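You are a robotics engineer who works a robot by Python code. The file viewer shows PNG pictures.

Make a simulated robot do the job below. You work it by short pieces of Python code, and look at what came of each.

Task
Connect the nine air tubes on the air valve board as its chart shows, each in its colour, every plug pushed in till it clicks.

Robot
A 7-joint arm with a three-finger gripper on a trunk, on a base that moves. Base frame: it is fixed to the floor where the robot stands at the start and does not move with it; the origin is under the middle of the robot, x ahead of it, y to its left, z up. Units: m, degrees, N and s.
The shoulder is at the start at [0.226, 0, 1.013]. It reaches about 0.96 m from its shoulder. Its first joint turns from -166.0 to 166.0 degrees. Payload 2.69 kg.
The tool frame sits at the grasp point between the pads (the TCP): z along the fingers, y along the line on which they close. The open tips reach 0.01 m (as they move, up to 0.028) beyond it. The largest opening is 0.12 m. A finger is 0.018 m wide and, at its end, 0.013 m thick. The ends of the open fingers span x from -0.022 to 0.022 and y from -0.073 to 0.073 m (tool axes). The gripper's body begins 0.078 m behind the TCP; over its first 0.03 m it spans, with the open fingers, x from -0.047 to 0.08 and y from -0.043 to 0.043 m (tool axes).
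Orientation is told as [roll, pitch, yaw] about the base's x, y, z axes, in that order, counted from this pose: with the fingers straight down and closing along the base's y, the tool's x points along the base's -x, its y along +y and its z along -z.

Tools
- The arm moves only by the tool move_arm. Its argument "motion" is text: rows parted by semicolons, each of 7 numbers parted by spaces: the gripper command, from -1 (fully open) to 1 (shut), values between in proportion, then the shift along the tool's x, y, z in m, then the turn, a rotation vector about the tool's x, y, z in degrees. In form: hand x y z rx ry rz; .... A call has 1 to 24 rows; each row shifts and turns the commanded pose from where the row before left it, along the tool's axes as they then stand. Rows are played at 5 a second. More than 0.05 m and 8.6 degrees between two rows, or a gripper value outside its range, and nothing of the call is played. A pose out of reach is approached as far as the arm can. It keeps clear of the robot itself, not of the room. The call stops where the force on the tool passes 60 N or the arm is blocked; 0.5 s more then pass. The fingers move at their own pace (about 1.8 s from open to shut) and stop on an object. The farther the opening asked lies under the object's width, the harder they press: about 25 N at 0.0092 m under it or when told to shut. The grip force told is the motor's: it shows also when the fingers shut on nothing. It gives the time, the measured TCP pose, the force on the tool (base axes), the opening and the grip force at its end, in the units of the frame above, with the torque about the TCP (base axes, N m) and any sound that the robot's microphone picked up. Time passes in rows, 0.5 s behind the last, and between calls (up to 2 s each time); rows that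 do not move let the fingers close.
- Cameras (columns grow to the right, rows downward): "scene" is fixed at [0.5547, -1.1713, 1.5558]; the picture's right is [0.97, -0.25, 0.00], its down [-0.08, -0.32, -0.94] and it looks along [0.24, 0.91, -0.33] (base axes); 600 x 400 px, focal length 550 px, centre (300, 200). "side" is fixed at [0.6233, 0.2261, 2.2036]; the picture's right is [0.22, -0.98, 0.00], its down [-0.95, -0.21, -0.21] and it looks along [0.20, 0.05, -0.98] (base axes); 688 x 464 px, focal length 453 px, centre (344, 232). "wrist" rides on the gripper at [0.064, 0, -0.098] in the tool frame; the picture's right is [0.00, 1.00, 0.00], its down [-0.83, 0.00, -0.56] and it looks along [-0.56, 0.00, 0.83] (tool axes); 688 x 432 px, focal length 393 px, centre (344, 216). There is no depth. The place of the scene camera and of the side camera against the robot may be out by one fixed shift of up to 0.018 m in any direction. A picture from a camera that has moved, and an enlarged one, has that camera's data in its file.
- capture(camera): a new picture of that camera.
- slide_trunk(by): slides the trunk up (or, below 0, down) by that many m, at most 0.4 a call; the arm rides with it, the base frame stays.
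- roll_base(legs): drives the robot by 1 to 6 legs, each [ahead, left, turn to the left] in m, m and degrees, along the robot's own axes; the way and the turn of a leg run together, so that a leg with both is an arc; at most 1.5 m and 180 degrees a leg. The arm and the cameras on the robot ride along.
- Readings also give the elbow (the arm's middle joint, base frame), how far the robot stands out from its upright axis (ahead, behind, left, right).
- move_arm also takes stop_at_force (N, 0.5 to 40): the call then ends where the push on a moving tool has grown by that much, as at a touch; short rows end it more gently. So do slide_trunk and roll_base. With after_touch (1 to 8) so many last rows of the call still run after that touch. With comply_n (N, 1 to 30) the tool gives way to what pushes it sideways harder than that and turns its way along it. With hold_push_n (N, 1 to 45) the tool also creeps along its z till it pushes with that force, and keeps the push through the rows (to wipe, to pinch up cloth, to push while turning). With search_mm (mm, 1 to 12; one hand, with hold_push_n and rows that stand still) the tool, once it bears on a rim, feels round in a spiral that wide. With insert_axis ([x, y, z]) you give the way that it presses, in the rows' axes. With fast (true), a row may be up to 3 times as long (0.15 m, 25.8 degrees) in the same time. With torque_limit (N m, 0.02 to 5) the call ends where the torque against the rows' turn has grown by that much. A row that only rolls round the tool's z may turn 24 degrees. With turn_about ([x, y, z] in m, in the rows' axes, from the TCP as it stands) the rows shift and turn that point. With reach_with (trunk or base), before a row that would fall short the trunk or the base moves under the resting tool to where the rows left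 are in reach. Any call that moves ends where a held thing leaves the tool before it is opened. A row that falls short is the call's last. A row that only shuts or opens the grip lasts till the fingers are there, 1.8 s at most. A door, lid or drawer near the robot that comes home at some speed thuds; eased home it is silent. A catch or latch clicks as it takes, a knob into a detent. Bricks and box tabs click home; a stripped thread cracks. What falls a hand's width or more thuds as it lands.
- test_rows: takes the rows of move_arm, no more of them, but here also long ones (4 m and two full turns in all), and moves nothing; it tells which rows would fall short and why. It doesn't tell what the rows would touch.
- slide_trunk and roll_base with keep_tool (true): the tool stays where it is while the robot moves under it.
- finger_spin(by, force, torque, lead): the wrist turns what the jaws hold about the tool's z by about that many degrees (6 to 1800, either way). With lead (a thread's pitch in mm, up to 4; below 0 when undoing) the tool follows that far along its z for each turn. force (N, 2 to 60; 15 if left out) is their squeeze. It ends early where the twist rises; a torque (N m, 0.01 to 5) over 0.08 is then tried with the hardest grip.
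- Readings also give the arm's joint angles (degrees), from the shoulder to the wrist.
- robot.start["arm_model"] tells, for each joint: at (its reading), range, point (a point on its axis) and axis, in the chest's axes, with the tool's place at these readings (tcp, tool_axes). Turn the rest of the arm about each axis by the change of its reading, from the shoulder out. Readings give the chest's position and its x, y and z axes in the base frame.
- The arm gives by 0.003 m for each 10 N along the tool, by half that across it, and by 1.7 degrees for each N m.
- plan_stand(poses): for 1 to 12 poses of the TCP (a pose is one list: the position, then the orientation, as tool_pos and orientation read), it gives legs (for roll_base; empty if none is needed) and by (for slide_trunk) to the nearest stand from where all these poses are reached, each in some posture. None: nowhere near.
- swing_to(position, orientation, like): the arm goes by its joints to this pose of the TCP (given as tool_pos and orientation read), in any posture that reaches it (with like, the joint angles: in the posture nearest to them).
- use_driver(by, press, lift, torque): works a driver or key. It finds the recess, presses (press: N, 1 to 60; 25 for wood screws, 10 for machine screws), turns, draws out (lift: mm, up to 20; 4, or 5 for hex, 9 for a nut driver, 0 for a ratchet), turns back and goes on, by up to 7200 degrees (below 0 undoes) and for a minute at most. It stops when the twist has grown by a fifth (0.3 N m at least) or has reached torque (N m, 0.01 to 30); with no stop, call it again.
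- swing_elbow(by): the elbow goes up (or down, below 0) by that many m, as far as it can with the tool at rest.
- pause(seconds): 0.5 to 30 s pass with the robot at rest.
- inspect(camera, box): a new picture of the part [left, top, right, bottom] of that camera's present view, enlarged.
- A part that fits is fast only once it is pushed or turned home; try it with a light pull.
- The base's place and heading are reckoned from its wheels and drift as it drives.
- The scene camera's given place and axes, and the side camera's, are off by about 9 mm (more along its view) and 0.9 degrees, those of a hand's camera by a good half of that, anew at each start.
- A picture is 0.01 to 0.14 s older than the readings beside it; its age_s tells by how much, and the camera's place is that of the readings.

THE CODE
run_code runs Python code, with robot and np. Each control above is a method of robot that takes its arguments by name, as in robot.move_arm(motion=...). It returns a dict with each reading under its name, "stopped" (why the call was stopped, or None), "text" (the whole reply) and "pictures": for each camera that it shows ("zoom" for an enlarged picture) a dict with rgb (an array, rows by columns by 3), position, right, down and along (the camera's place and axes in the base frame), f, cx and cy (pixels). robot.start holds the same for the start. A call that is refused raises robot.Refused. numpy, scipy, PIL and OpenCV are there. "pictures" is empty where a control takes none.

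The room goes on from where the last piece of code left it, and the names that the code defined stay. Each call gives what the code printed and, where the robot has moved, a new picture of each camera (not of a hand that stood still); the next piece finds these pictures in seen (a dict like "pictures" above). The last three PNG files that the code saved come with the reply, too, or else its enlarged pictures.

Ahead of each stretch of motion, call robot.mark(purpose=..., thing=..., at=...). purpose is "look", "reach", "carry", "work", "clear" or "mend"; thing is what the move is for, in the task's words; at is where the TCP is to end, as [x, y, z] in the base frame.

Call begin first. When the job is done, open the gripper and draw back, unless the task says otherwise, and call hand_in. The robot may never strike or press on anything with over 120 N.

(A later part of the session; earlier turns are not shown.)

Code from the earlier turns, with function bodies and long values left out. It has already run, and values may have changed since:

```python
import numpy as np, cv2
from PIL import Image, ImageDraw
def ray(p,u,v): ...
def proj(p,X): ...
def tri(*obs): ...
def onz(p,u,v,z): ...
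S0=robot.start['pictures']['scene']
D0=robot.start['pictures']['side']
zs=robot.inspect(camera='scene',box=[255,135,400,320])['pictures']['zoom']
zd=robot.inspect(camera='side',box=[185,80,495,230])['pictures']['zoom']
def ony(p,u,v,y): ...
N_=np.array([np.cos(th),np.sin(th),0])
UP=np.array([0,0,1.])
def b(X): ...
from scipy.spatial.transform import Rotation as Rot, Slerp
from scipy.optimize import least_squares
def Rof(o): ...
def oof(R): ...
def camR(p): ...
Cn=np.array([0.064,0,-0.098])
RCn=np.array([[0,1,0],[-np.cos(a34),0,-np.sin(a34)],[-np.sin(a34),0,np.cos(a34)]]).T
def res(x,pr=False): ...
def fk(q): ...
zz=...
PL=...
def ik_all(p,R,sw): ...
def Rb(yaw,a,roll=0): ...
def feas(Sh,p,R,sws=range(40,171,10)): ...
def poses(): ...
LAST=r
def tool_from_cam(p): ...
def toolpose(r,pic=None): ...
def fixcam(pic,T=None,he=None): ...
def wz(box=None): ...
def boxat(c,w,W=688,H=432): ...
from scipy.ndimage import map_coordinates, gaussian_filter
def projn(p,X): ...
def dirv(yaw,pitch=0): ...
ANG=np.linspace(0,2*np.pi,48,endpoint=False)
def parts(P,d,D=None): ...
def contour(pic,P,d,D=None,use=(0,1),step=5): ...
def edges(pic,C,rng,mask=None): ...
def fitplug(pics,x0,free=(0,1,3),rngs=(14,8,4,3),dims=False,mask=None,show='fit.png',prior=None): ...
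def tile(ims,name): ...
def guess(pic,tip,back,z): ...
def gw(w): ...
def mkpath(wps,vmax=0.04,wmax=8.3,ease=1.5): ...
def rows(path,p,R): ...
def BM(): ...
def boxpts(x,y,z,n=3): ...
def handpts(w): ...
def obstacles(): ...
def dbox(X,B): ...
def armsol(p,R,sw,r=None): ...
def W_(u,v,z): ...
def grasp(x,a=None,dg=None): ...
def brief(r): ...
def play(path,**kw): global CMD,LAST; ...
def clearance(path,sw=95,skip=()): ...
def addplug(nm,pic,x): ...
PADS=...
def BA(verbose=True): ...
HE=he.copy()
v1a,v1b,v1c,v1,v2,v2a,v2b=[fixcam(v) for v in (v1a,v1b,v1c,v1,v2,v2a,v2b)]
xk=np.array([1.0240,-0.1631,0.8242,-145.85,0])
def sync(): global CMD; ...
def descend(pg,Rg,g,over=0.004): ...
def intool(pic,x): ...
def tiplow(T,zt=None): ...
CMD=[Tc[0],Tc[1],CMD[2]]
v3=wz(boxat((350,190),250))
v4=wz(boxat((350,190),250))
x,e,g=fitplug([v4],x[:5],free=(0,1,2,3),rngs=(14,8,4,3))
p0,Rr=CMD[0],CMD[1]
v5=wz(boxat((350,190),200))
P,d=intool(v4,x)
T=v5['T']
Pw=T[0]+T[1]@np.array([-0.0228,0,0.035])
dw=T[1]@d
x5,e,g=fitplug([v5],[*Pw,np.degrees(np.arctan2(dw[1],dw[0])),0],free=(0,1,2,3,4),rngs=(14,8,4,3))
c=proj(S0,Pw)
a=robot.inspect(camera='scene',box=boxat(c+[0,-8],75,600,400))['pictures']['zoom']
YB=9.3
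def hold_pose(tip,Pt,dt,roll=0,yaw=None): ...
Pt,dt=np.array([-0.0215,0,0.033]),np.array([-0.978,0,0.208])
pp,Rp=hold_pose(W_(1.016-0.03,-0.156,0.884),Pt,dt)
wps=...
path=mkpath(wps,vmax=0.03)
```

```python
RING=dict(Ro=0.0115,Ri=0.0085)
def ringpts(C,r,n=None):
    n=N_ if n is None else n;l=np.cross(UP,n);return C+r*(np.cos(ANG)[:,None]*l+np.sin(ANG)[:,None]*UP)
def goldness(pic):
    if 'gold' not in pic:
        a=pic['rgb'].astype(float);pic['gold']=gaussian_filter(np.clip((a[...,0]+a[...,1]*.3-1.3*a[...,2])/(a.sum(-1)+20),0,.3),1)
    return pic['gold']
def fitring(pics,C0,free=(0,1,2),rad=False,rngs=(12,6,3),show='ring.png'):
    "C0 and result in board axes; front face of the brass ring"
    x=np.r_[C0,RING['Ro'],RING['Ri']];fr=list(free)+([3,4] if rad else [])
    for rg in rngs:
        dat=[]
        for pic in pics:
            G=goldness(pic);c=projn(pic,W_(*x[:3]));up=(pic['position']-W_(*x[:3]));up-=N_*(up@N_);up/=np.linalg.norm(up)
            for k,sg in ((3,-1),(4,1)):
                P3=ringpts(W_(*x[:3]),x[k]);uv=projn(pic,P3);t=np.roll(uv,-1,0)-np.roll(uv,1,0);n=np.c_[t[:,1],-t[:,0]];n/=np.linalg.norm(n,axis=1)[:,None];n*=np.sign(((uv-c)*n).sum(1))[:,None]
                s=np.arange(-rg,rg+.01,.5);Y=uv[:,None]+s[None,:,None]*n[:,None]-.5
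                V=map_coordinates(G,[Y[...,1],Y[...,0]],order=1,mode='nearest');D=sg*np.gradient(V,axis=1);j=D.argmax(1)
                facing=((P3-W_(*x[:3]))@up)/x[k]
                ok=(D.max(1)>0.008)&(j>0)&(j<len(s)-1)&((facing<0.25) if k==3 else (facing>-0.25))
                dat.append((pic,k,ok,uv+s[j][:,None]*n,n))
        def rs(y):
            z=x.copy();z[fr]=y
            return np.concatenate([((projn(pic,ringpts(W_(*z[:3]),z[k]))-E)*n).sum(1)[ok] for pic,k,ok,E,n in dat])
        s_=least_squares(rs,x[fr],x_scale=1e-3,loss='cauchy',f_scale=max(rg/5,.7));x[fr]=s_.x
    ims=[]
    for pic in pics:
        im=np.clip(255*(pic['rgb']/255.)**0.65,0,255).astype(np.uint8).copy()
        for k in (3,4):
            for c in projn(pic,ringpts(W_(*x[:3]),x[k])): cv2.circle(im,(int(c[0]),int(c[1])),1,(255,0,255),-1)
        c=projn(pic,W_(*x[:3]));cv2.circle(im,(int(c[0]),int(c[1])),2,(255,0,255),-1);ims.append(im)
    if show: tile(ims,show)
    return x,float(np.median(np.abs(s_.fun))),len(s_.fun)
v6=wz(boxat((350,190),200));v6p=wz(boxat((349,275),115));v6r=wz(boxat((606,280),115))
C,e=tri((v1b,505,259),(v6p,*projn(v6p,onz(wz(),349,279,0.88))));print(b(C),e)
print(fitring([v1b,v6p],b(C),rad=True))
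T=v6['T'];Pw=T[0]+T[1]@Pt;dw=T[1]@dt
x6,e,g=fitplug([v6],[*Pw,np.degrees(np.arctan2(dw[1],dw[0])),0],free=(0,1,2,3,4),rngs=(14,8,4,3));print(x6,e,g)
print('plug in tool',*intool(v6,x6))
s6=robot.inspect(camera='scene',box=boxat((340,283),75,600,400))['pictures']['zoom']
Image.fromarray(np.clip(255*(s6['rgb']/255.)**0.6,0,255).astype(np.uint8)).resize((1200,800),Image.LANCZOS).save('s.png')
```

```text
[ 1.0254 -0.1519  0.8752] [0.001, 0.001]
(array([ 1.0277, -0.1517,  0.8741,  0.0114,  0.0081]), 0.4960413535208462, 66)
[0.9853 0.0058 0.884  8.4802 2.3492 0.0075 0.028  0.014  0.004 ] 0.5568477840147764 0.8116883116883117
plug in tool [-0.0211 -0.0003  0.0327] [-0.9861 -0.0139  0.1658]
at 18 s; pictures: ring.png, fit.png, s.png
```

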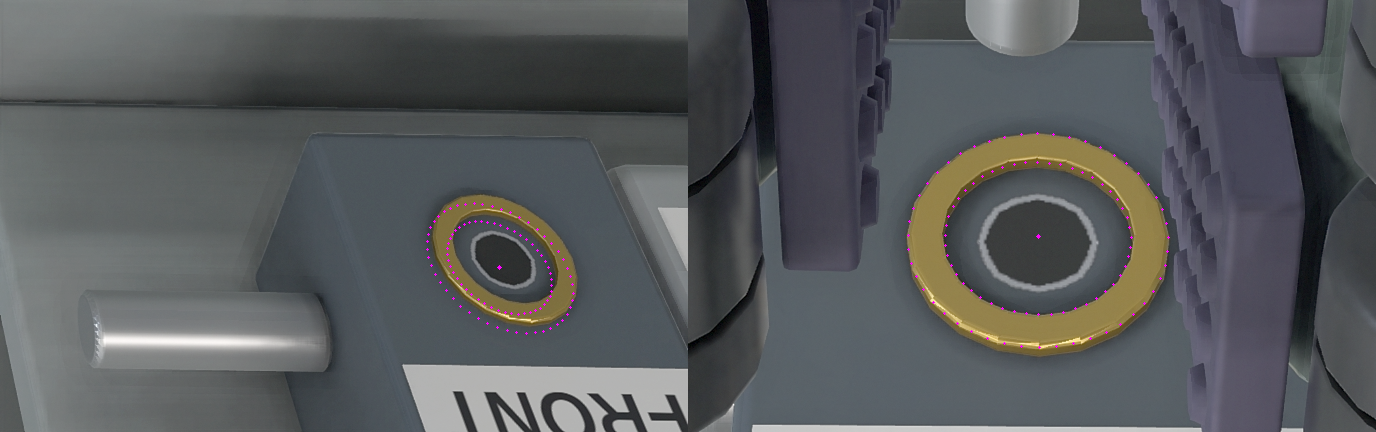

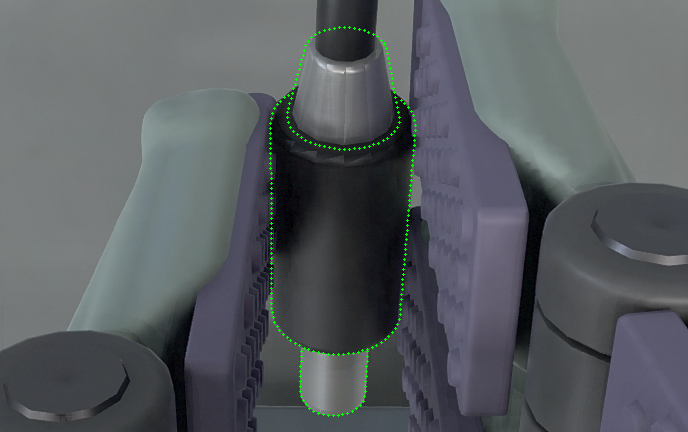

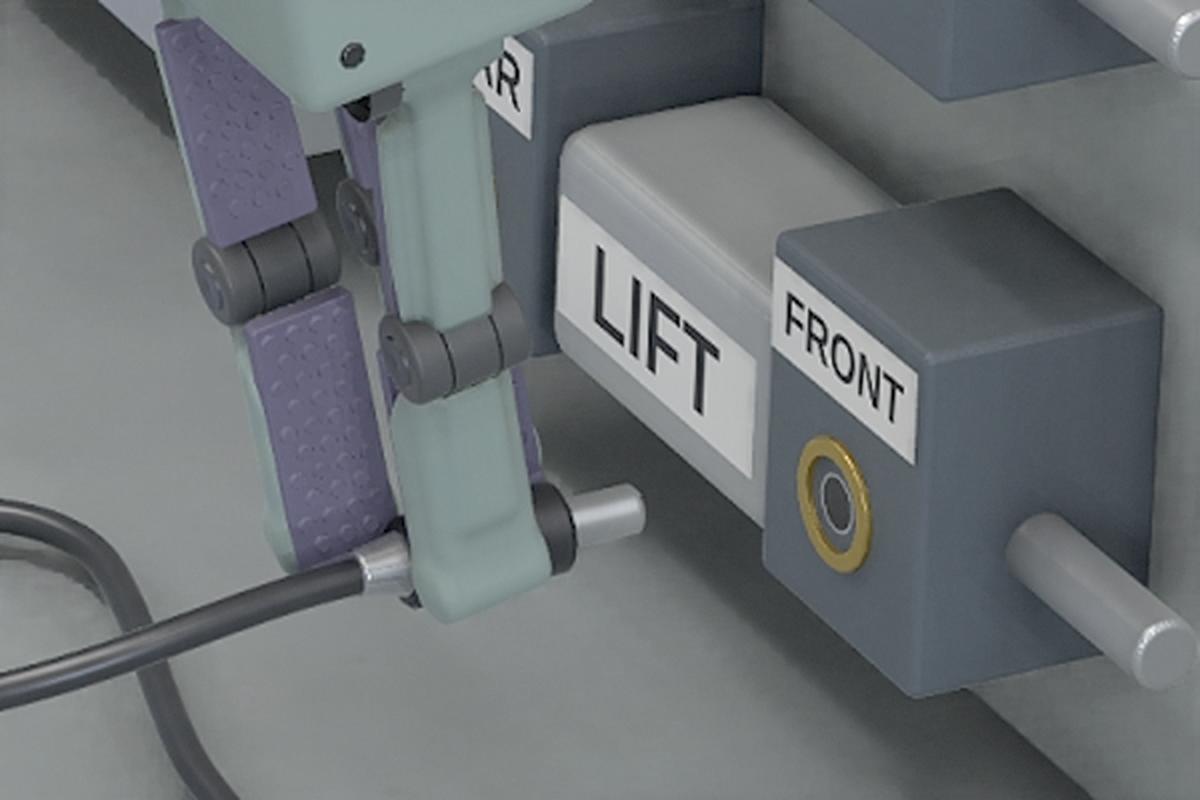

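```python
def goldc(pic,uv,rad,thr=0.04):
    G=goldness(pic);H,W=G.shape;yy,xx=np.mgrid[:H,:W];c=np.array(uv,float)
    for _ in range(4):
        m=(((xx+.5-c[0])**2+(yy+.5-c[1])**2)<rad**2)&(G>thr)
        if m.sum()<5: return None
        pts=np.c_[xx[m],yy[m]].astype(np.float32);h=cv2.convexHull(pts);M=cv2.moments(h)
        if M['m00']<1: return None
        c=np.array([M['m10']/M['m00'],M['m01']/M['m00']])+.5
    return c
sc={'reg':(203,65),'supply':(234,136),'swingR':(310,214),'swingF':(362,254),'liftR':(307,290),'liftF':(359,336),'clampF':(174,114),'clampR':(205,137),'gateF':(175,174),'gateR':(205,201),
'1A':(232,183),'2A':(246,193),'3A':(260,204),'4A':(276,216),'1B':(231,224),'2B':(245,236),'3B':(260,248),'4B':(275,261)}
sd={'reg':(184,279),'supply':(287,304),'swingR':(474,324),'swingF':(580,330),'liftR':(466,347),'liftF':(563,352),'clampF':(103,301),'clampR':(205,309),'gateF':(122,324),'gateR':(216,330),
'1A':(288,324),'2A':(325,326),'3A':(361,328),'4A':(397,330),'1B':(290,338),'2B':(325,340),'3B':(360,342),'4B':(395,343)}
FOBS=[];ims=[]
for cam,pic,dd,rad in (('scene',zs,sc,11),('side',zd,sd,11)):
    im=cv2.resize(pic['rgb'],None,fx=2,fy=2,interpolation=cv2.INTER_CUBIC)
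    for k,uv in dd.items():
        c=goldc(pic,uv,rad if cam=='scene' or k[0] not in '1234' else 8.5,0.03)
        if c is None: print('miss',cam,k);continue
        FOBS.append((k,cam,pic,c));cv2.circle(im,(int(2*c[0]),int(2*c[1])),2,(255,0,255),-1)
    ims.append(im)
Image.fromarray(ims[0][80:720,300:800]).save('a.png');Image.fromarray(ims[1][520:740,160:1220]).save('b.png')
c1=goldc(v1b,(504,259),95);c2=goldc(v6p,(350,243),150);c3=goldc(v6r,(344,216),190);c4=goldc(s6,(419,252),45);print(c1,c2,c3,c4)
im=v6r['rgb'].copy();cv2.circle(im,(int(c3[0]),int(c3[1])),2,(255,0,255),-1);Image.fromarray(im).save('c.png')
```

```text
[504.3748 260.2942] [349.9866 244.7578] [346.4451 225.8332] [417.8943 251.9766]
at 18 s; pictures: a.png, b.png, c.png
```

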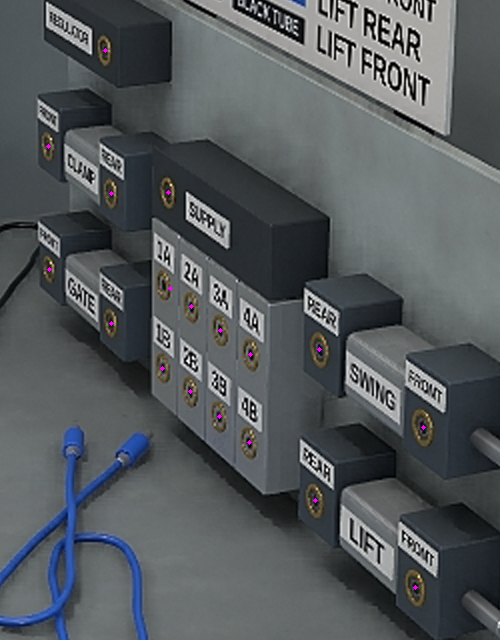

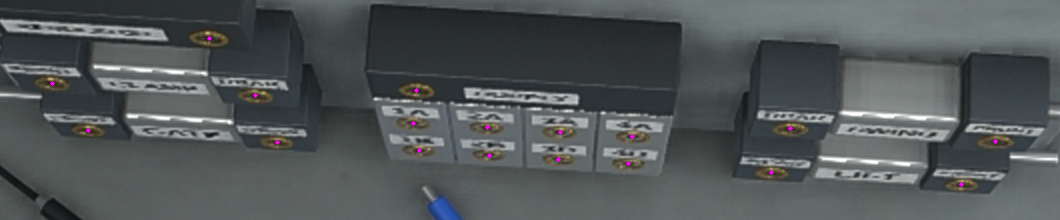

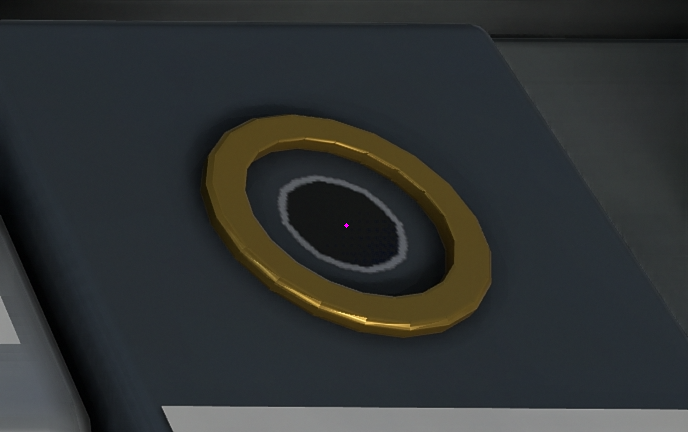

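```python
import glob,os,json
print(os.getcwd(),sorted(os.listdir('.'))[:14])
try: print(Image.open('010_zoom.png').info)
except Exception as ex: print(ex)
```

```text
/workdir/runs/start0 ['.link', '.mark', '.new', '.shown', 'a.png', 'b.png', 'bR1.png', 'bR2.png', 'c.png', 'fa.png', 'fb.png', 'fit.png', 'kR1.png', 'kR2.png']
[Errno 2] No such file or directory: '010_zoom.png'
at 18 s; pictures: none, as the robot has not moved
```

```python
FOBS=[o for o in FOBS if not(o[0]=='1A' and o[1]=='scene')]
FOBS.append(('liftF','scene',s6,c4))
OBS=[]
def addp(nm,pic,x,cam=None):
    P=x[:3];d=dirv(x[3],x[4])
    for sfx,Y in (('_t',P+0.014*d),('_b',P-0.028*d)):
        (OBS.append((nm+sfx,pic,projn(pic,Y))) if cam is None else FOBS.append((nm+sfx,cam,pic,projn(pic,Y))))
for nm,pic,t,bk in (('kR1',v1a,(417,86),(520,250)),('kR2',v1a,(188,154),(298,310)),('bR1',v1c,(525,236),(352,70)),('bR2',v1c,(298,360),(127,208)),
   ('kR1',v2a,(346,370),(334,25)),('bR2',v2b,(272,40),(534,316)),('bR1',v2b,(27,135),(302,385))):
    x,e,g=fitplug([pic],guess(pic,t,bk,0.824),free=(0,1,2,3),show=None);print(nm,x[:5],round(e,2),round(g,2));addp(nm,pic,x)
x,e,g=fitplug([v3],xk[:5],free=(0,1,2,3),rngs=(20,8,4,3),show=None);addp('kR1',v3,x)
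for nm in ('kR1','kR2','bR1','bR2'):
    _,a,c=PL[nm];x,e,g=fitplug([zz[0]],guess(zz[0],a,c,0.824),free=(0,1,3),rngs=(4,3,2),show=None);print(nm,x[:5],round(e,2),round(g,2));addp(nm,zz[0],x,'side')
z10=dict(S0,f=549.5*8/3,cx=(300-317.5)*8/3,cy=(200-230)*8/3)
for nm,uv in (('kR1_t',(152,311)),('kR2_t',(196,331))): FOBS.append((nm,'scene',z10,np.array(uv,float)))
OBS+=[('liftF',v1b,c1),('liftF',v6p,c2),('liftR',v6r,c3)]
addp('h1',v6,x6);FOBS.append(('h1_t','scene',s6,np.array([317.5,253.5])))
PORTS=list(sc)
CAMC={'scene':np.zeros(6),'side':np.zeros(6)}
def fixed(pic,cam,c=None):
    c=CAMC[cam] if c is None else c;base=S0 if cam=='scene' else D0
    R=Rot.from_rotvec(c[3:]).as_matrix()@camR(base);U,_,V=np.linalg.svd(R);R=U@V
    o=dict(pic);o.update(position=base['position']+c[:3],right=R[:,0],down=R[:,1],along=R[:,2]);return o
def BA2(verbose=True,sp=.0007):
    names=sorted({o[0] for o in OBS+FOBS}-set(PORTS));poses=[];pid=[]
    for o in OBS:
        k=[i for i,T in enumerate(poses) if np.allclose(T[0],o[1]['T'][0])]
        if not k: poses.append(o[1]['T']);k=[len(poses)-1]
        pid.append(k[0])
    def init(n):
        oo=[(o[1],*o[2]) for o in OBS if o[0]==n]+[(fixed(o[2],o[1]),*o[3]) for o in FOBS if o[0]==n]
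        return tri(*oo)[0] if len(oo)>1 else onz(*oo[0],0.95)
    X0=[init(n) for n in names];P0=[b(init(n))[1:] for n in PORTS];nP=len(poses);i0=29;i1=i0+36;i2=i1+6*nP
    def un(x):
        t=np.radians(x[27]*1000);n=np.array([np.cos(t),np.sin(t),0]);l=np.array([-n[1],n[0],0]);PV=x[i0:i1].reshape(-1,2)
        X={k:x[28]*n+p[0]*l+p[1]*UP for k,p in zip(PORTS,PV)};X.update(zip(names,x[i2:].reshape(-1,3)));return X,dict(zip(PORTS,PV))
    def f(x):
        he=x[:6];sx,zb_,zt_,y1,ex,y2,dz,t1,t2=x[6:15];cc={'scene':x[15:21],'side':x[21:27]};dP=x[i1:i2].reshape(-1,6);X,PV=un(x);out=[]
        C=Cn+he[:3];R=RCn@Rot.from_rotvec(he[3:6]).as_matrix()
        for z,xc,s,w,st,tp in PADS:
            yy,d,t=(y1,0,t1) if w>0.1 else (y2,dz,t2)
            P=[(xc+sx,s*(yy+t),zb_+d),(xc+sx,s*yy,zt_+d),(xc-sx,s*(yy+t),zb_+d),(xc-sx,s*yy,zt_+d),(xc+ex,s*yy,0.0097+d),(xc-ex,s*yy,0.0097+d)]
            for Y,uv in zip(P,st+tp):
                if uv is None: continue
                c=R.T@(np.array(Y)-C);out+=[(z['cx']+z['f']*c[0]/c[2]-uv[0]/2)/2.5,(z['cy']+z['f']*c[1]/c[2]-uv[1]/2)/2.5]
        out+=[(y1-.06)/.0003,(y2-.014)/.0003,t1/.0005,t2/.0005]+list(he[:3]/.004)+list(he[3:]/.01)
        for (n,pic,uv),i in zip(OBS,pid):
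            T=(poses[i][0]+dP[i,:3],Rot.from_rotvec(dP[i,3:]).as_matrix()@poses[i][1])
            out+=list((projn(fixcam(pic,T,he),X[n])-uv)/2.0)
        fc={k:fixed(S0,k,c) for k,c in cc.items()}
        for n,cam,pic,uv in FOBS:
            out+=list((projn(dict(fc[cam],f=pic['f'],cx=pic['cx'],cy=pic['cy']),X[n])-uv)/(0.5 if pic['f']<1300 else 1))
        for c in cc.values(): out+=list(c[:3]/.015)+list(c[3:]/.015)
        for n in names:
            if n.endswith('_t') and n[:-2]+'_b' in X: out.append((np.linalg.norm(X[n]-X[n[:-2]+'_b'])-0.042)/0.0005)
        for grp in (('liftF','liftR','gateF','gateR'),('swingF','swingR','clampF','clampR'),('1A','2A','3A','4A'),('1B','2B','3B','4B')):
            out+=[(PV[k][1]-PV[grp[0]][1])/.0001 for k in grp[1:]]
        for a,c in (('liftF','swingF'),('liftR','swingR'),('gateF','clampF'),('gateR','clampR'),('1A','1B'),('2A','2B'),('3A','3B'),('4A','4B')): out.append((PV[a][0]-PV[c][0])/.0001)
        out+=list((dP/np.array([sp]*3+[.002]*3)).ravel())
        return np.array(out)
    s=least_squares(f,np.r_[HE,0.0063,-0.0347,-0.0005,0.06,0.0087,0.014,0.018,0,0,CAMC['scene'],CAMC['side'],YB/1000,1.025,np.ravel(P0),np.zeros(6*nP),np.ravel(X0)],x_scale=0.001,loss='soft_l1',max_nfev=25)
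    sd_=np.sqrt(np.diag(np.linalg.pinv(s.jac.T@s.jac)));X,PV=un(s.x)
    if verbose:
        print('he mm',s.x[:3]*1000,'deg',np.degrees(s.x[3:6]),'sd',sd_[:3]*1000,np.degrees(sd_[3:6]));print('pads',s.x[6:15],'rms',np.sqrt(np.mean(s.fun**2)),'max',np.abs(s.fun).max(),np.abs(s.fun).argmax())
        print('cams',s.x[15:21],s.x[21:27],'yaw',s.x[27]*1000,sd_[27]*1000,'u',s.x[28])
        d=s.x[i1:i2].reshape(-1,6);print(np.c_[d[:,:3]*1000,np.degrees(d[:,3:])].round(2))
        print({k:b(X[k]).round(4).tolist() for k in X})
    return s.x,X
import time;t0=time.time();xs,X=BA2();print(time.time()-t0)
```

```text
kR1 [   1.028    -0.1618    0.8207 -145.8291    0.    ] 0.45 0.96
kR2 [   1.0522   -0.1986    0.8212 -145.69      0.    ] 0.45 0.93
bR1 [ 0.9512 -0.0426  0.8237 54.1336  0.    ] 0.47 0.99
bR2 [ 0.9869 -0.0684  0.8235 54.0096  0.    ] 0.07 0.96
kR1 [   1.0234   -0.1635    0.8227 -145.7811    0.    ] 0.47 0.82
bR2 [ 0.9876 -0.0683  0.8257 54.1575  0.    ] 0.46 0.97
bR1 [ 0.952  -0.0428  0.825  51.0834  0.    ] 0.97 0.75
kR1 [   1.022    -0.1491    0.824  -147.0619    0.    ] 0.4 0.89
kR2 [   1.0466   -0.1856    0.824  -146.9166    0.    ] 0.47 1.0
bR1 [ 0.9495 -0.0295  0.824  53.5643  0.    ] 0.13 0.96
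bR2 [ 0.9846 -0.0551  0.824  55.1295  0.    ] 0.13 0.86
he mm [ 2.66   -1.8462 -1.5717] deg [ 0.623   0.0416 -0.5987] sd [0.605  0.494  0.9255] [0.3038 0.2031 0.075 ]
pads [ 0.0063 -0.0337  0.      0.0604  0.0088  0.0143  0.0185  0.0008  0.0009] rms 23.256109804399184 max 181.7686031294785 225
cams [ 0.0048 -0.0007  0.0012  0.0008 -0.0037 -0.0073] [-0.0014 -0.0009  0.0002 -0.0016  0.0015  0.0005] yaw 9.018837959365209 0.5663949602734758 u 1.0243899494817255
[[-1.55  2.17 -0.87  0.02  0.03  0.04]
 [ 0.45  2.51 -0.54  0.01 -0.01 -0.02]
 [ 0.01  1.38 -0.69  0.   -0.   -0.  ]
 [-0.84  0.1  -0.97 -0.01  0.02  0.01]]
{'reg': [1.0261, 0.3416, 1.073], 'supply': [1.0255, 0.2234, 0.9977], 'swingR': [1.0243, -0.0157, 0.966], 'swingF': [1.0237, -0.1464, 0.9655], 'liftR': [1.0243, -0.0168, 0.8686], 'liftF': [1.0237, -0.1512, 0.8685], 'clampF': [1.0267, 0.462, 0.963], 'clampR': [1.026, 0.3298, 0.9647], 'gateF': [1.0267, 0.462, 0.8565], 'gateR': [1.026, 0.3298, 0.8583], '1A': [1.0255, 0.2281, 0.9445], '2A': [1.0253, 0.1816, 0.9263], '3A': [1.0251, 0.1333, 0.9267], '4A': [1.0248, 0.0851, 0.9273], '1B': [1.0255, 0.2289, 0.8587], '2B': [1.0253, 0.1816, 0.8587], '3B': [1.0251, 0.1333, 0.8587], '4B': [1.0248, 0.0851, 0.8587], 'bR1_b': [0.9117, -0.211, 0.8216], 'bR1_t': [0.9419, -0.1819, 0.8206], 'bR2_b': [0.9427, -0.2431, 0.8214], 'bR2_t': [0.9723, -0.2129, 0.8211], 'h1_b': [0.8937, -0.1543, 0.9489], 'h1_t': [0.9673, -0.1546, 0.8874], 'kR1_b': [1.0097, -0.3126, 0.8228], 'kR1_t': [0.969, -0.3298, 0.8203], 'kR2_b': [1.0318, -0.3495, 0.818], 'kR2_t': [0.9871, -0.3651, 0.8187]}
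10.17759084701538
at 18 s; pictures: none, as the robot has not moved
```

```python
OBS=[o for o in OBS if o[0]!='h1_b' and not (o[0].startswith('bR1') and o[1] is v2b)]
FOBS.append(('1A','scene',zs,np.array([231.8,182.5])))
_ls=least_squares
def least_squares_2(f,x0,**kw):
    s=_ls(f,x0,x_scale=0.001,max_nfev=15);return _ls(f,s.x,x_scale=0.001,loss='soft_l1',max_nfev=15)
def BA3(**k):
    global least_squares
    least_squares=least_squares_2
    try: return BA2(**k)
    finally: least_squares=_ls
t0=time.time();xs,X=BA3();print(time.time()-t0)
```

```text
he mm [ 3.0271 -1.8738 -0.9414] deg [ 0.2233  0.0495 -0.5617] sd [0.4249 0.3399 0.6069] [0.1925 0.1369 0.0644]
pads [ 0.0063 -0.0336 -0.0002  0.0602  0.0088  0.0142  0.0181  0.0009  0.001 ] rms 0.440628982623727 max 2.7823477438511475 192
cams [-0.0077 -0.011   0.005   0.0079 -0.0104 -0.0155] [ 0.0019 -0.0077  0.0038 -0.0037  0.0002  0.0019] yaw 9.048474641343057 0.1985324876675418 u 1.0237772601097854
[[ 0.06  0.01  0.29 -0.03 -0.06  0.04]
 [ 0.12  0.28 -0.09  0.01 -0.01 -0.01]
 [-0.05  0.37 -0.   -0.    0.01  0.  ]
 [-0.12 -0.98 -0.2   0.04  0.01 -0.06]]
{'reg': [1.0252, 0.3288, 1.0934], 'supply': [1.0247, 0.2121, 1.0173], 'swingR': [1.0237, -0.023, 0.9842], 'swingF': [1.0231, -0.1528, 0.9842], 'liftR': [1.0237, -0.023, 0.8783], 'liftF': [1.0231, -0.1528, 0.8783], 'clampF': [1.0257, 0.4465, 0.9842], 'clampR': [1.0252, 0.3167, 0.9842], 'gateF': [1.0257, 0.4465, 0.8783], 'gateR': [1.0252, 0.3167, 0.8783], '1A': [1.0247, 0.2188, 0.9442], '2A': [1.0245, 0.1705, 0.9442], '3A': [1.0243, 0.1227, 0.9442], '4A': [1.0241, 0.0751, 0.9442], '1B': [1.0247, 0.2188, 0.8786], '2B': [1.0245, 0.1705, 0.8786], '3B': [1.0243, 0.1227, 0.8786], '4B': [1.0241, 0.0751, 0.8786], 'bR1_b': [0.9131, -0.2154, 0.8253], 'bR1_t': [0.9429, -0.1858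, 0.8255], 'bR2_b': [0.9436, -0.2467, 0.8257], 'bR2_t': [0.9735, -0.2171, 0.8257], 'h1_t': [0.9842, -0.1547, 0.887], 'kR1_b': [1.011, -0.3142, 0.8262], 'kR1_t': [0.9733, -0.3316, 0.8258], 'kR2_b': [1.0298, -0.3539, 0.8258], 'kR2_t': [0.9917, -0.3715, 0.8259]}
5.194478273391724
at 18 s; pictures: none, as the robot has not moved
```

```python
HE=xs[:6].copy();CAMC={'scene':xs[15:21].copy(),'side':xs[21:27].copy()};YB=xs[27]*1000
N_=dirv(YB);L_=np.cross(UP,N_);PORT={k:b(X[k]) for k in PORTS};UP0=1.0245;V0=0.1468;ZT=0.8183
print({k:v.round(4).tolist() for k,v in PORT.items()})
def heldfit(Pt,dt,pic=None,show='fit.png',free=(0,1,2,3,4),extra=()):
    pic=pic or wz(boxat((350,190),200));T=pic['T'];Pw=T[0]+T[1]@Pt;dw=T[1]@dt
    x,e,g=fitplug([pic,*extra],[*Pw,np.degrees(np.arctan2(dw[1],dw[0])),np.degrees(np.arcsin(dw[2]))],free=free,rngs=(14,8,4,3),show=show)
    P,d=intool(pic,x);print('held: P',P,'d',d,'tilt',np.degrees(np.arctan2(d[2],-d[0])).round(1),'fit',round(e,2),round(g,2));return P,d,x
v6=fixcam(v6);P6,d6,x6=heldfit(Pt,dt,v6)
T=v6['T'];print('tip by two cameras in tool',T[1].T@(X['h1_t']-T[0]),'by outline',P6+0.014*d6)
print('needed shift (board)',PORT['liftF']-b(X['h1_t']))
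s6c=fixed(s6,'scene');im=np.clip(255*(s6['rgb']/255.)**0.6,0,255).astype(np.uint8).copy()
xx=np.r_[X['h1_t']-0.014*dirv(x6[3],0),x6[3],0]
for c in contour(s6c,xx[:3],dirv(xx[3],xx[4]),use=(0,1,2),step=3): cv2.circle(im,(int(c[6]),int(c[7])),0,(0,255,0),-1)
Image.fromarray(im[170:370,100:450]).resize((1050,600),Image.LANCZOS).save('s.png')
```

```text
{'reg': [1.0238, 0.3333, 1.0934], 'supply': [1.0238, 0.2166, 1.0173], 'swingR': [1.0238, -0.0185, 0.9842], 'swingF': [1.0238, -0.1483, 0.9842], 'liftR': [1.0238, -0.0185, 0.8783], 'liftF': [1.0238, -0.1484, 0.8783], 'clampF': [1.0238, 0.451, 0.9842], 'clampR': [1.0238, 0.3212, 0.9842], 'gateF': [1.0238, 0.451, 0.8783], 'gateR': [1.0238, 0.3212, 0.8783], '1A': [1.0238, 0.2233, 0.9442], '2A': [1.0238, 0.175, 0.9442], '3A': [1.0238, 0.1272, 0.9442], '4A': [1.0238, 0.0796, 0.9442], '1B': [1.0238, 0.2233, 0.8786], '2B': [1.0238, 0.175, 0.8786], '3B': [1.0238, 0.1272, 0.8786], '4B': [1.0238, 0.0796, 0.8786]}
held: P [-0.0213 -0.0003  0.0327] d [-0.9872 -0.0142  0.159 ] tilt 9.2 fit 0.55 0.82
tip by two cameras in tool [-0.0324 -0.0015  0.032 ] by outline [-0.0351 -0.0005  0.035 ]
needed shift (board) [ 0.0389  0.002  -0.0087]
at 18 s; pictures: fit.png, s.png
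```

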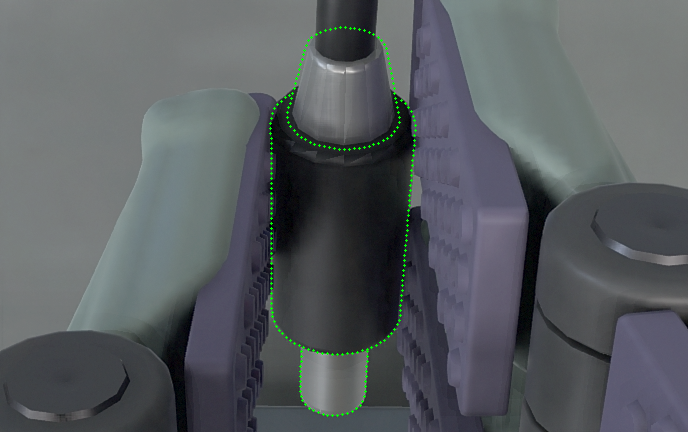

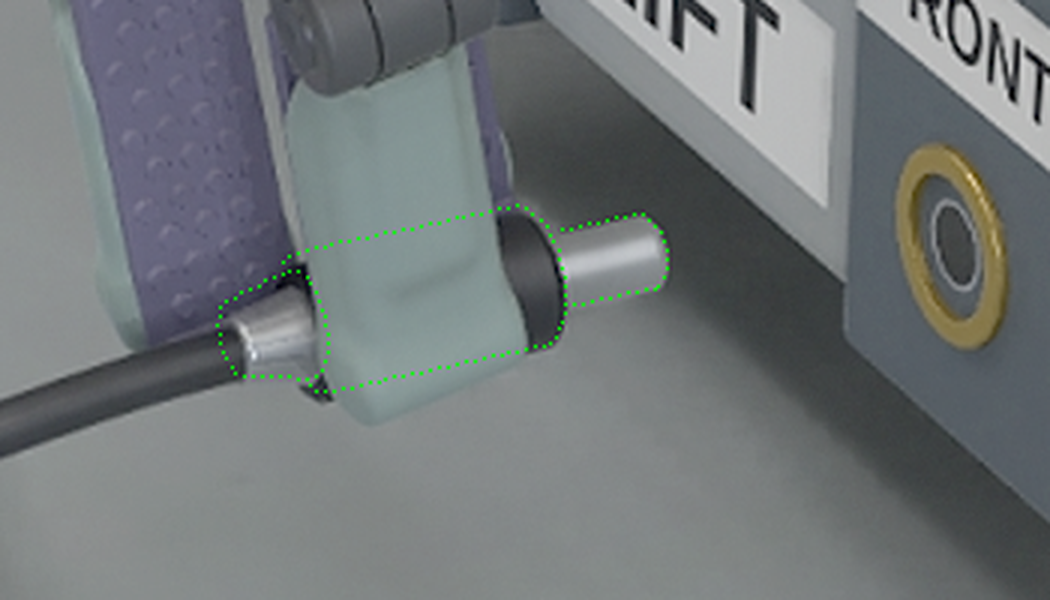

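```python
sync();p0,Rr=CMD[:2]
sh=PORT['liftF']-b(X['h1_t'])
path=mkpath([tuple(CMD),(p0+W_(0.02,sh[1],sh[2]*0.9),Rr,1),(p0+W_(sh[0]-0.003,sh[1],sh[2]),Rr,1)],vmax=0.012)
r=play(path)
def szoom(Xw,w=60,off=(0,0),cam='scene'):
    base=fixed(S0 if cam=='scene' else D0,cam);c=proj(base,Xw)+off
    return fixed(robot.inspect(camera=cam,box=boxat(c,w,*((600,400) if cam=='scene' else (688,464))))['pictures']['zoom'],cam)
def br(im,g=0.6): return np.clip(255*(im/255.)**g,0,255).astype(np.uint8)
w7=wz(boxat((348,235),140));s7=szoom(W_(*PORT['liftF'])-0.015*N_,50)
tile([br(w7['rgb'],.7),br(s7['rgb'])],'a.png')
```

```text
t 19.0 pos [0.9934, 0.0064, 0.9038] ori [0.3, -11.9, 9.1] F [0.6, 0.0, -0.2] w 0.0144 gf 25.3 stop None
    joint angles: [78.4, 96.7, -76.6, 107.6, 94.6, -90.4, 31.2]
    joints allow a turn about the tool's z of: [140.0, -200.0]
    meas-cmd mm [ 0.1 -2.8  0.8] deg [ 0.08  0.01 -0.13]
at 19 s; pictures: scene, wrist, side, a.png
```

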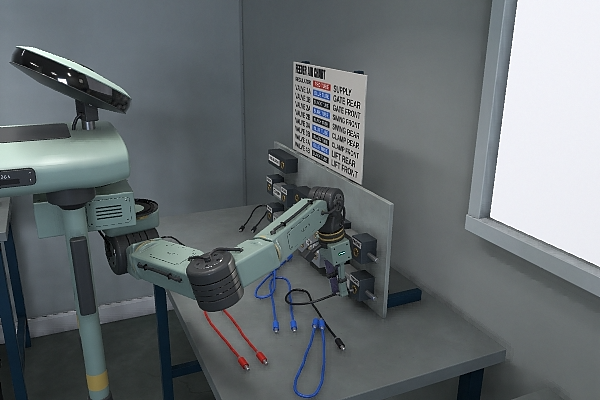

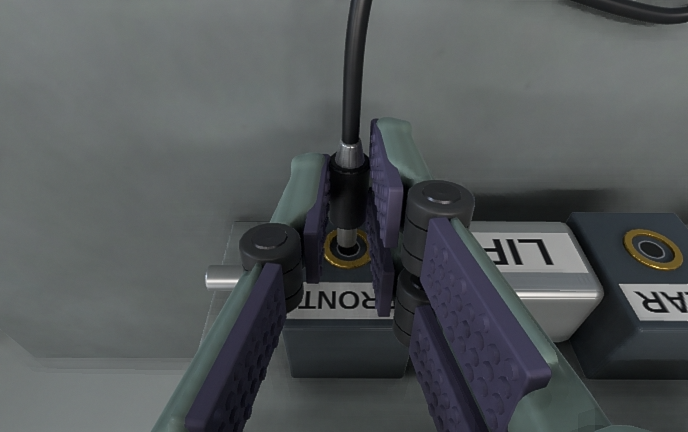

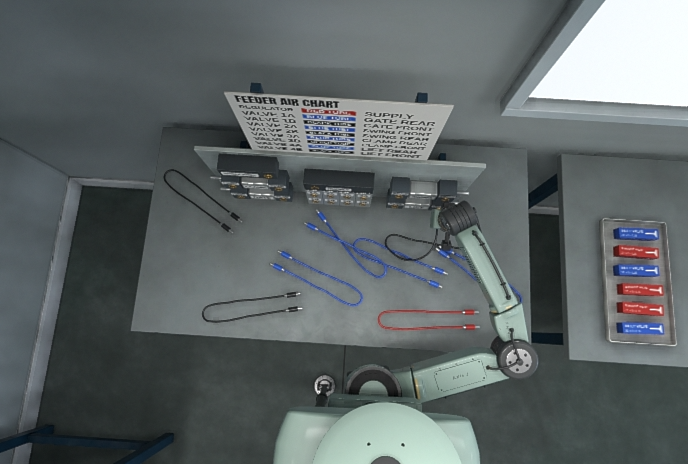

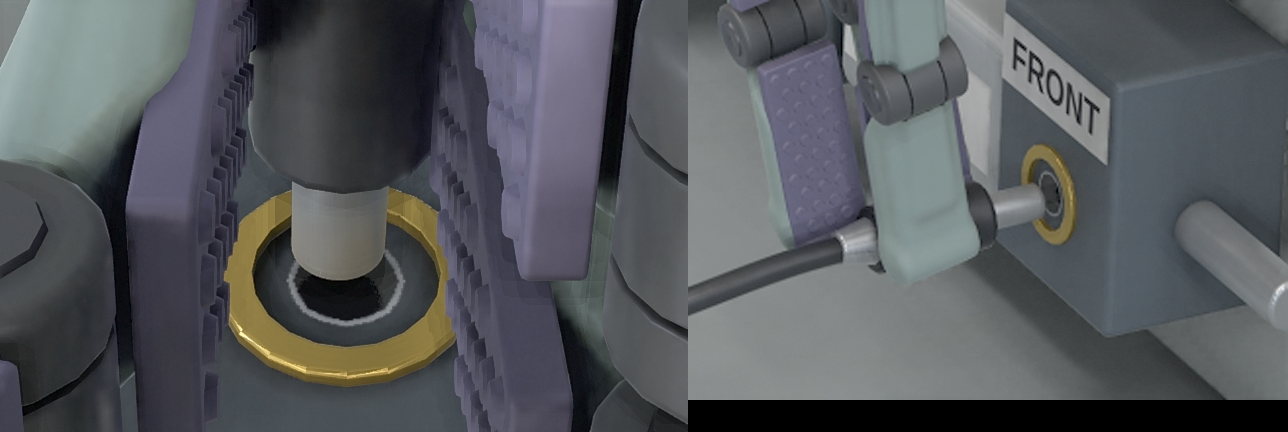

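```python
robot.mark(purpose='work',thing='push black plug into LIFT FRONT',at=list(map(float,CMD[0]+0.016*N_)))
p0,Rr=CMD[:2];q_=p0+W_(0,0.0006,0.001);PRE=np.array(LAST['tool_pos'])
path=[(q_+N_*s,Rr,1) for s in [0.0005,0.002]+list(np.arange(0.0035,0.0186,0.0015))]
r=play(path,stop_at_force=15);print(r['text']);print(b(np.array(r['tool_pos'])-PRE))
w7=wz(boxat((348,215),170));s7=szoom(W_(*PORT['liftF'])-0.015*N_,50)
tile([br(w7['rgb'],.7),br(s7['rgb'])],'a.png')
```

```text
t 21.3 pos [0.9972, 0.0061, 0.9058] ori [0.2, -11.1, 8.9] F [-5.3, -0.9, 0.2] w 0.0143 gf 25.1 stop stopped in row 9: the force on the tool changed by as much as was asked; the commanded pose now lies on the row's line, as far along as the tool got
    joint angles: [77.5, 97.2, -77.1, 106.1, 95.1, -90.7, 30.7]
    joints allow a turn about the tool's z of: [140.0, -200.0]
    stopped in row 9: the force on the tool changed by as much as was asked; the commanded pose now lies on the row's line, as far along as the tool got
t: 21.3
tool_pos: [0.9972, 0.0061, 0.9058]
orientation: [0.2, -11.1, 8.9]
contact_force: [-5.3, -0.9, 0.2]
ft_torque: [-0.03, 0.09, 0.01]
width: 0.0143
gripper_force: 25.1
joint angles: [77.5, 97.2, -77.1, 106.1, 95.1, -90.7, 30.7]
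elbow: [0.6573, -0.2025, 1.0692]
joints allow a turn about the tool's z of: [140.0, -200.0]
trunk travel left (down, up): [-0.591, 0.022]
robot x, y, heading: [0.2734, 0.0726, 9.9]
stands out: [0.733, 0.306, 0.306, 0.407]
chest position: [0.3939, 0.0972, 1.0125]
chest axes: [[0.9853, 0.1706, 0.0002], [-0.1706, 0.9853, 0.0], [-0.0002, 0.0, 1.0]]
stopped in row 9: the force on the tool changed by as much as was asked; the commanded pose now lies on the row's line, as far along as the tool got
[ 0.0037 -0.0009  0.002 ]
at 21 s; pictures: scene, wrist, side, a.png
```

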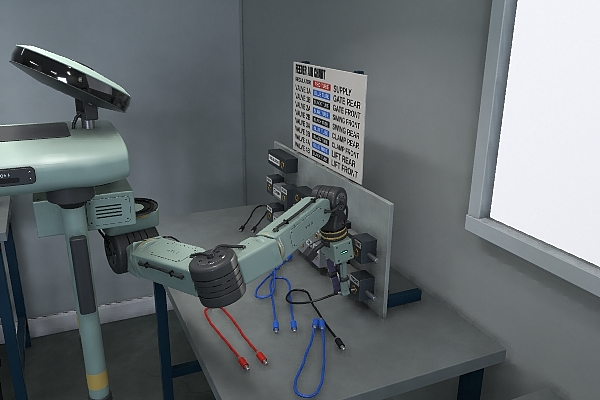

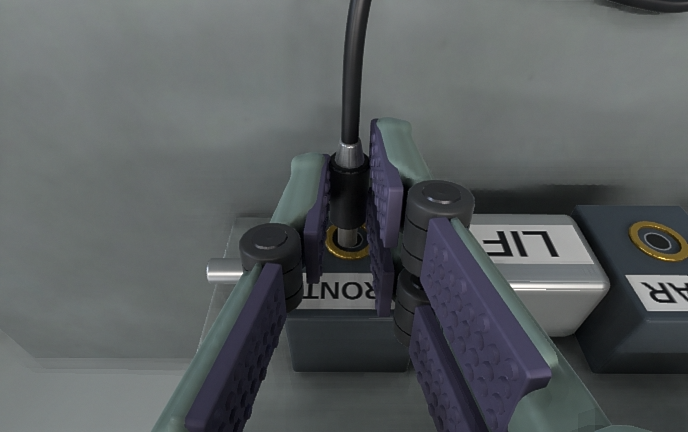

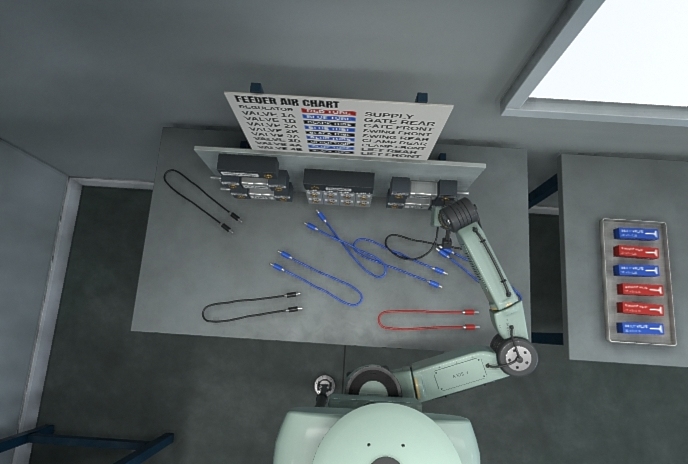

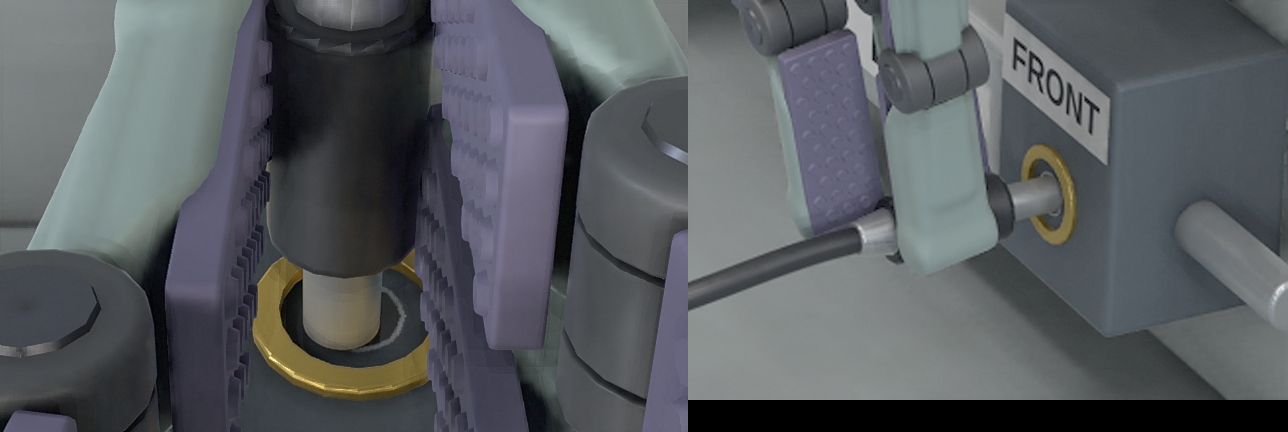

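```python
UF=1.0244;RTH=0.0013
def ringfit(pic,port,rngs=(14,7,3),rad=False):
    "returns hole centre (board axes, on the face plane) as this picture sees it"
    x=np.array([port[1],port[2],RING['Ro'],RING['Ri']]);fr=[0,1]+([2,3] if rad else []);G=goldness(pic)
    def pts(x,k):
        C=W_(UF,x[0],x[1]);up=pic['position']-C;up=up-N_*(up@N_);P3=ringpts(C,x[k]);f=(P3-C)@up
        return P3-N_*RTH*((f<0) if k==2 else (f>0))[:,None]
    for rg in rngs:
        dat=[];c=projn(pic,W_(UF,x[0],x[1]))
        for k,sg in ((2,-1),(3,1)):
            uv=projn(pic,pts(x,k));u0=projn(pic,ringpts(W_(UF,x[0],x[1]),x[k]));t=np.roll(u0,-1,0)-np.roll(u0,1,0);n=np.c_[t[:,1],-t[:,0]];n/=np.linalg.norm(n,axis=1)[:,None];n*=np.sign(((u0-c)*n).sum(1))[:,None]
            s=np.arange(-rg,rg+.01,.5);Y=uv[:,None]+s[None,:,None]*n[:,None]-.5
            V=map_coordinates(G,[Y[...,1],Y[...,0]],order=1,mode='nearest');D=sg*np.gradient(V,axis=1);j=D.argmax(1)
            dat.append((k,(D.max(1)>0.012)&(j>0)&(j<len(s)-1),uv+s[j][:,None]*n,n))
        def rs(y):
            z=x.copy();z[fr]=y;return np.concatenate([((projn(pic,pts(z,k))-E)*n).sum(1)[ok] for k,ok,E,n in dat])
        s_=_ls(rs,x[fr],x_scale=1e-3,loss='cauchy',f_scale=max(rg/5,.7));x[fr]=s_.x
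    pic['ringuv']=np.vstack([projn(pic,pts(x,k)) for k in (2,3)])
    return np.array([UF,x[0],x[1]]),x[2:],len(s_.fun),float(np.median(np.abs(s_.fun)))
RING.update(Ro=0.0112,Ri=0.008)
for pic in (fixcam(v6p),fixcam(v1b),s6c): print(ringfit(pic,PORT['liftF'],rngs=(25,14,7,3) if pic['f']<3000 else (6,3,2),rad=True))
def nofinger(pic,uv):
    a=gaussian_filter(pic['rgb'].astype(float),(1.5,1.5,0))
    if 'fm' not in pic:
        s=a.sum(-1)+10;mint=((a[...,1]-a[...,0])/s>0.035)&((a[...,1]-a[...,2])/s>0.0);purp=((a[...,2]-a[...,1])/s>0.055)&((a[...,0]-a[...,1])/s>0.005)&(a[...,2]<1.7*a[...,0])
        pic['fm']=cv2.dilate((mint|purp).astype(np.uint8),np.ones((5,5),np.uint8))
    H,W=pic['fm'].shape;return pic['fm'][np.clip(uv[:,1].astype(int),0,H-1),np.clip(uv[:,0].astype(int),0,W-1)]==0
def align(port,Pt,dt,w=None,s=None,usescene=True,show='al.png'):
    P=PORT[port];H=W_(UF,P[1],P[2])
    if w is None:
        full=wz();c=(proj(full,H)+[349,190])/2;w=wz(boxat(c,max(190,1.6*(abs(proj(full,H)[1]-140)+35))))
    if s is None and usescene: s=szoom(H-0.02*N_,55)
    pics=[]
    for pic,rg in ((w,(20,12,6,3)),(s,(6,3,2))):
        if pic is None: continue
        C,_,n,e=ringfit(pic,P,rngs=rg);print(' ring off mm',((C-P)[1:]*1000).round(2),n,round(e,2))
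        pics.append(dict(pic,position=pic['position']+H-W_(*C)) if n>15 else pic)
    T=w['T'];dl=pics[0]['position']-w['position'];Pw=T[0]+dl+T[1]@Pt;dw=T[1]@dt
    x0=[*Pw,np.degrees(np.arctan2(dw[1],dw[0])),np.degrees(np.arcsin(dw[2]))]
    x,e,g=fitplug(pics,x0,free=(0,1,2,3,4),rngs=(12,7,4,3),mask=nofinger,show=None,prior=lambda z:np.r_[(z[:3]-x0[:3])/0.002,(z[3:5]-x0[3:5])/2])
    d=dirv(x[3],x[4]);off=b(x[:3]+0.014*d-H);ims=[]
    for pic in pics:
        im=br(pic['rgb'],.65).copy()
        for c in contour(pic,x[:3],d,use=(0,1,2)): cv2.circle(im,(int(c[6]),int(c[7])),1,(0,255,0),-1)
        for c in pic['ringuv']: cv2.circle(im,(int(c[0]),int(c[1])),1,(255,0,255),-1)
        ims.append(im)
    tile(ims,show);Pn=T[1].T@(x[:3]-dl-T[0]);dn=T[1].T@d
    print('tip - hole mm (in,left,up)',(off*1000).round(2),'yaw',round(x[3]-YB,1),'pitch',round(x[4],1),'fit',round(e,2),round(g,2),'| held',Pn,dn)
    return off,x,Pn,dn
Pt,dt=np.array([-0.0186,-0.0003,0.0298]),np.array([-0.987,-0.01,0.162])
off,x,Pn,dn=align('liftF',Pt,dt)
```

```text
(array([ 1.0244, -0.1473,  0.8782]), array([0.011, 0.008]), 96, 0.5437738123294555)
(array([ 1.0244, -0.1485,  0.8776]), array([0.011, 0.008]), 96, 0.48535953953068023)
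(array([ 1.0244, -0.1479,  0.8779]), array([0.011 , 0.0081]), 96, 0.022954417916077583)
 ring off mm [0.04 0.1 ] 53 0.48
 ring off mm [ 0.48 -0.43] 80 0.48
tip - hole mm (in,left,up) [ 0.06 -1.72  1.29] yaw -0.0 pitch 1.3 fit 0.48 0.91 | held [-0.0196 -0.0002  0.0304] [-0.9853 -0.0014  0.1705]
at 21 s; pictures: al.png
```

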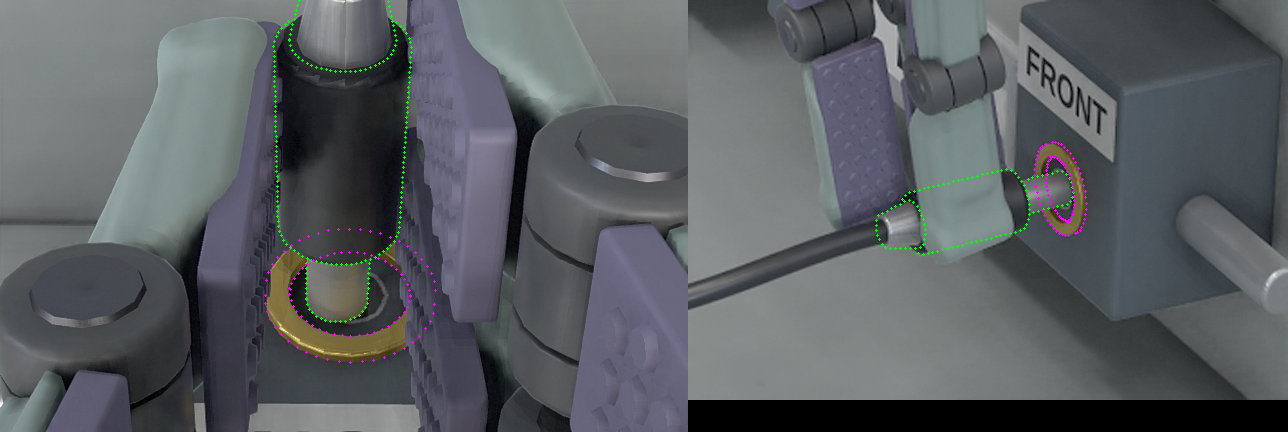

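```python
RING.update(Ro=0.011,Ri=0.008);Pt,dt=Pn,dn
def step(du,dv,dz,g=None,n=2,**kw):
    p0,Rr,g0=CMD;g=g0 if g is None else g
    return play([(p0+W_(du,dv,dz)*(i+1)/n,Rr,g) for i in range(n)],**kw)
p0,Rr,_=CMD
r=play([(p0+W_(-0.002,0,0),Rr,1),(p0+W_(-0.003,0.0013,-0.001),Rr,1)])
off,x,Pn,dn=align('liftF',Pt,dt)
```

```text
t 21.9 pos [0.9955, 0.0094, 0.9057] ori [0.3, -12.2, 9.0] F [0.7, -0.4, -0.1] w 0.0143 gf 24.7 stop None
    joint angles: [78.1, 96.7, -76.9, 107.5, 94.3, -89.9, 31.4]
    joints allow a turn about the tool's z of: [140.0, -200.0]
    meas-cmd mm [1.5 2.5 0.9] deg [ 0.27 -1.07  0.12]
 ring off mm [0.66 0.53] 56 0.75
 ring off mm [ 0.42 -0.4 ] 81 0.03
tip - hole mm (in,left,up) [-0.42  0.85  0.73] yaw 0.1 pitch 2.2 fit 0.41 0.89 | held [-0.0195 -0.0002  0.0303] [-0.985  -0.0002  0.1725]
at 22 s; pictures: scene, wrist, side, al.png
```

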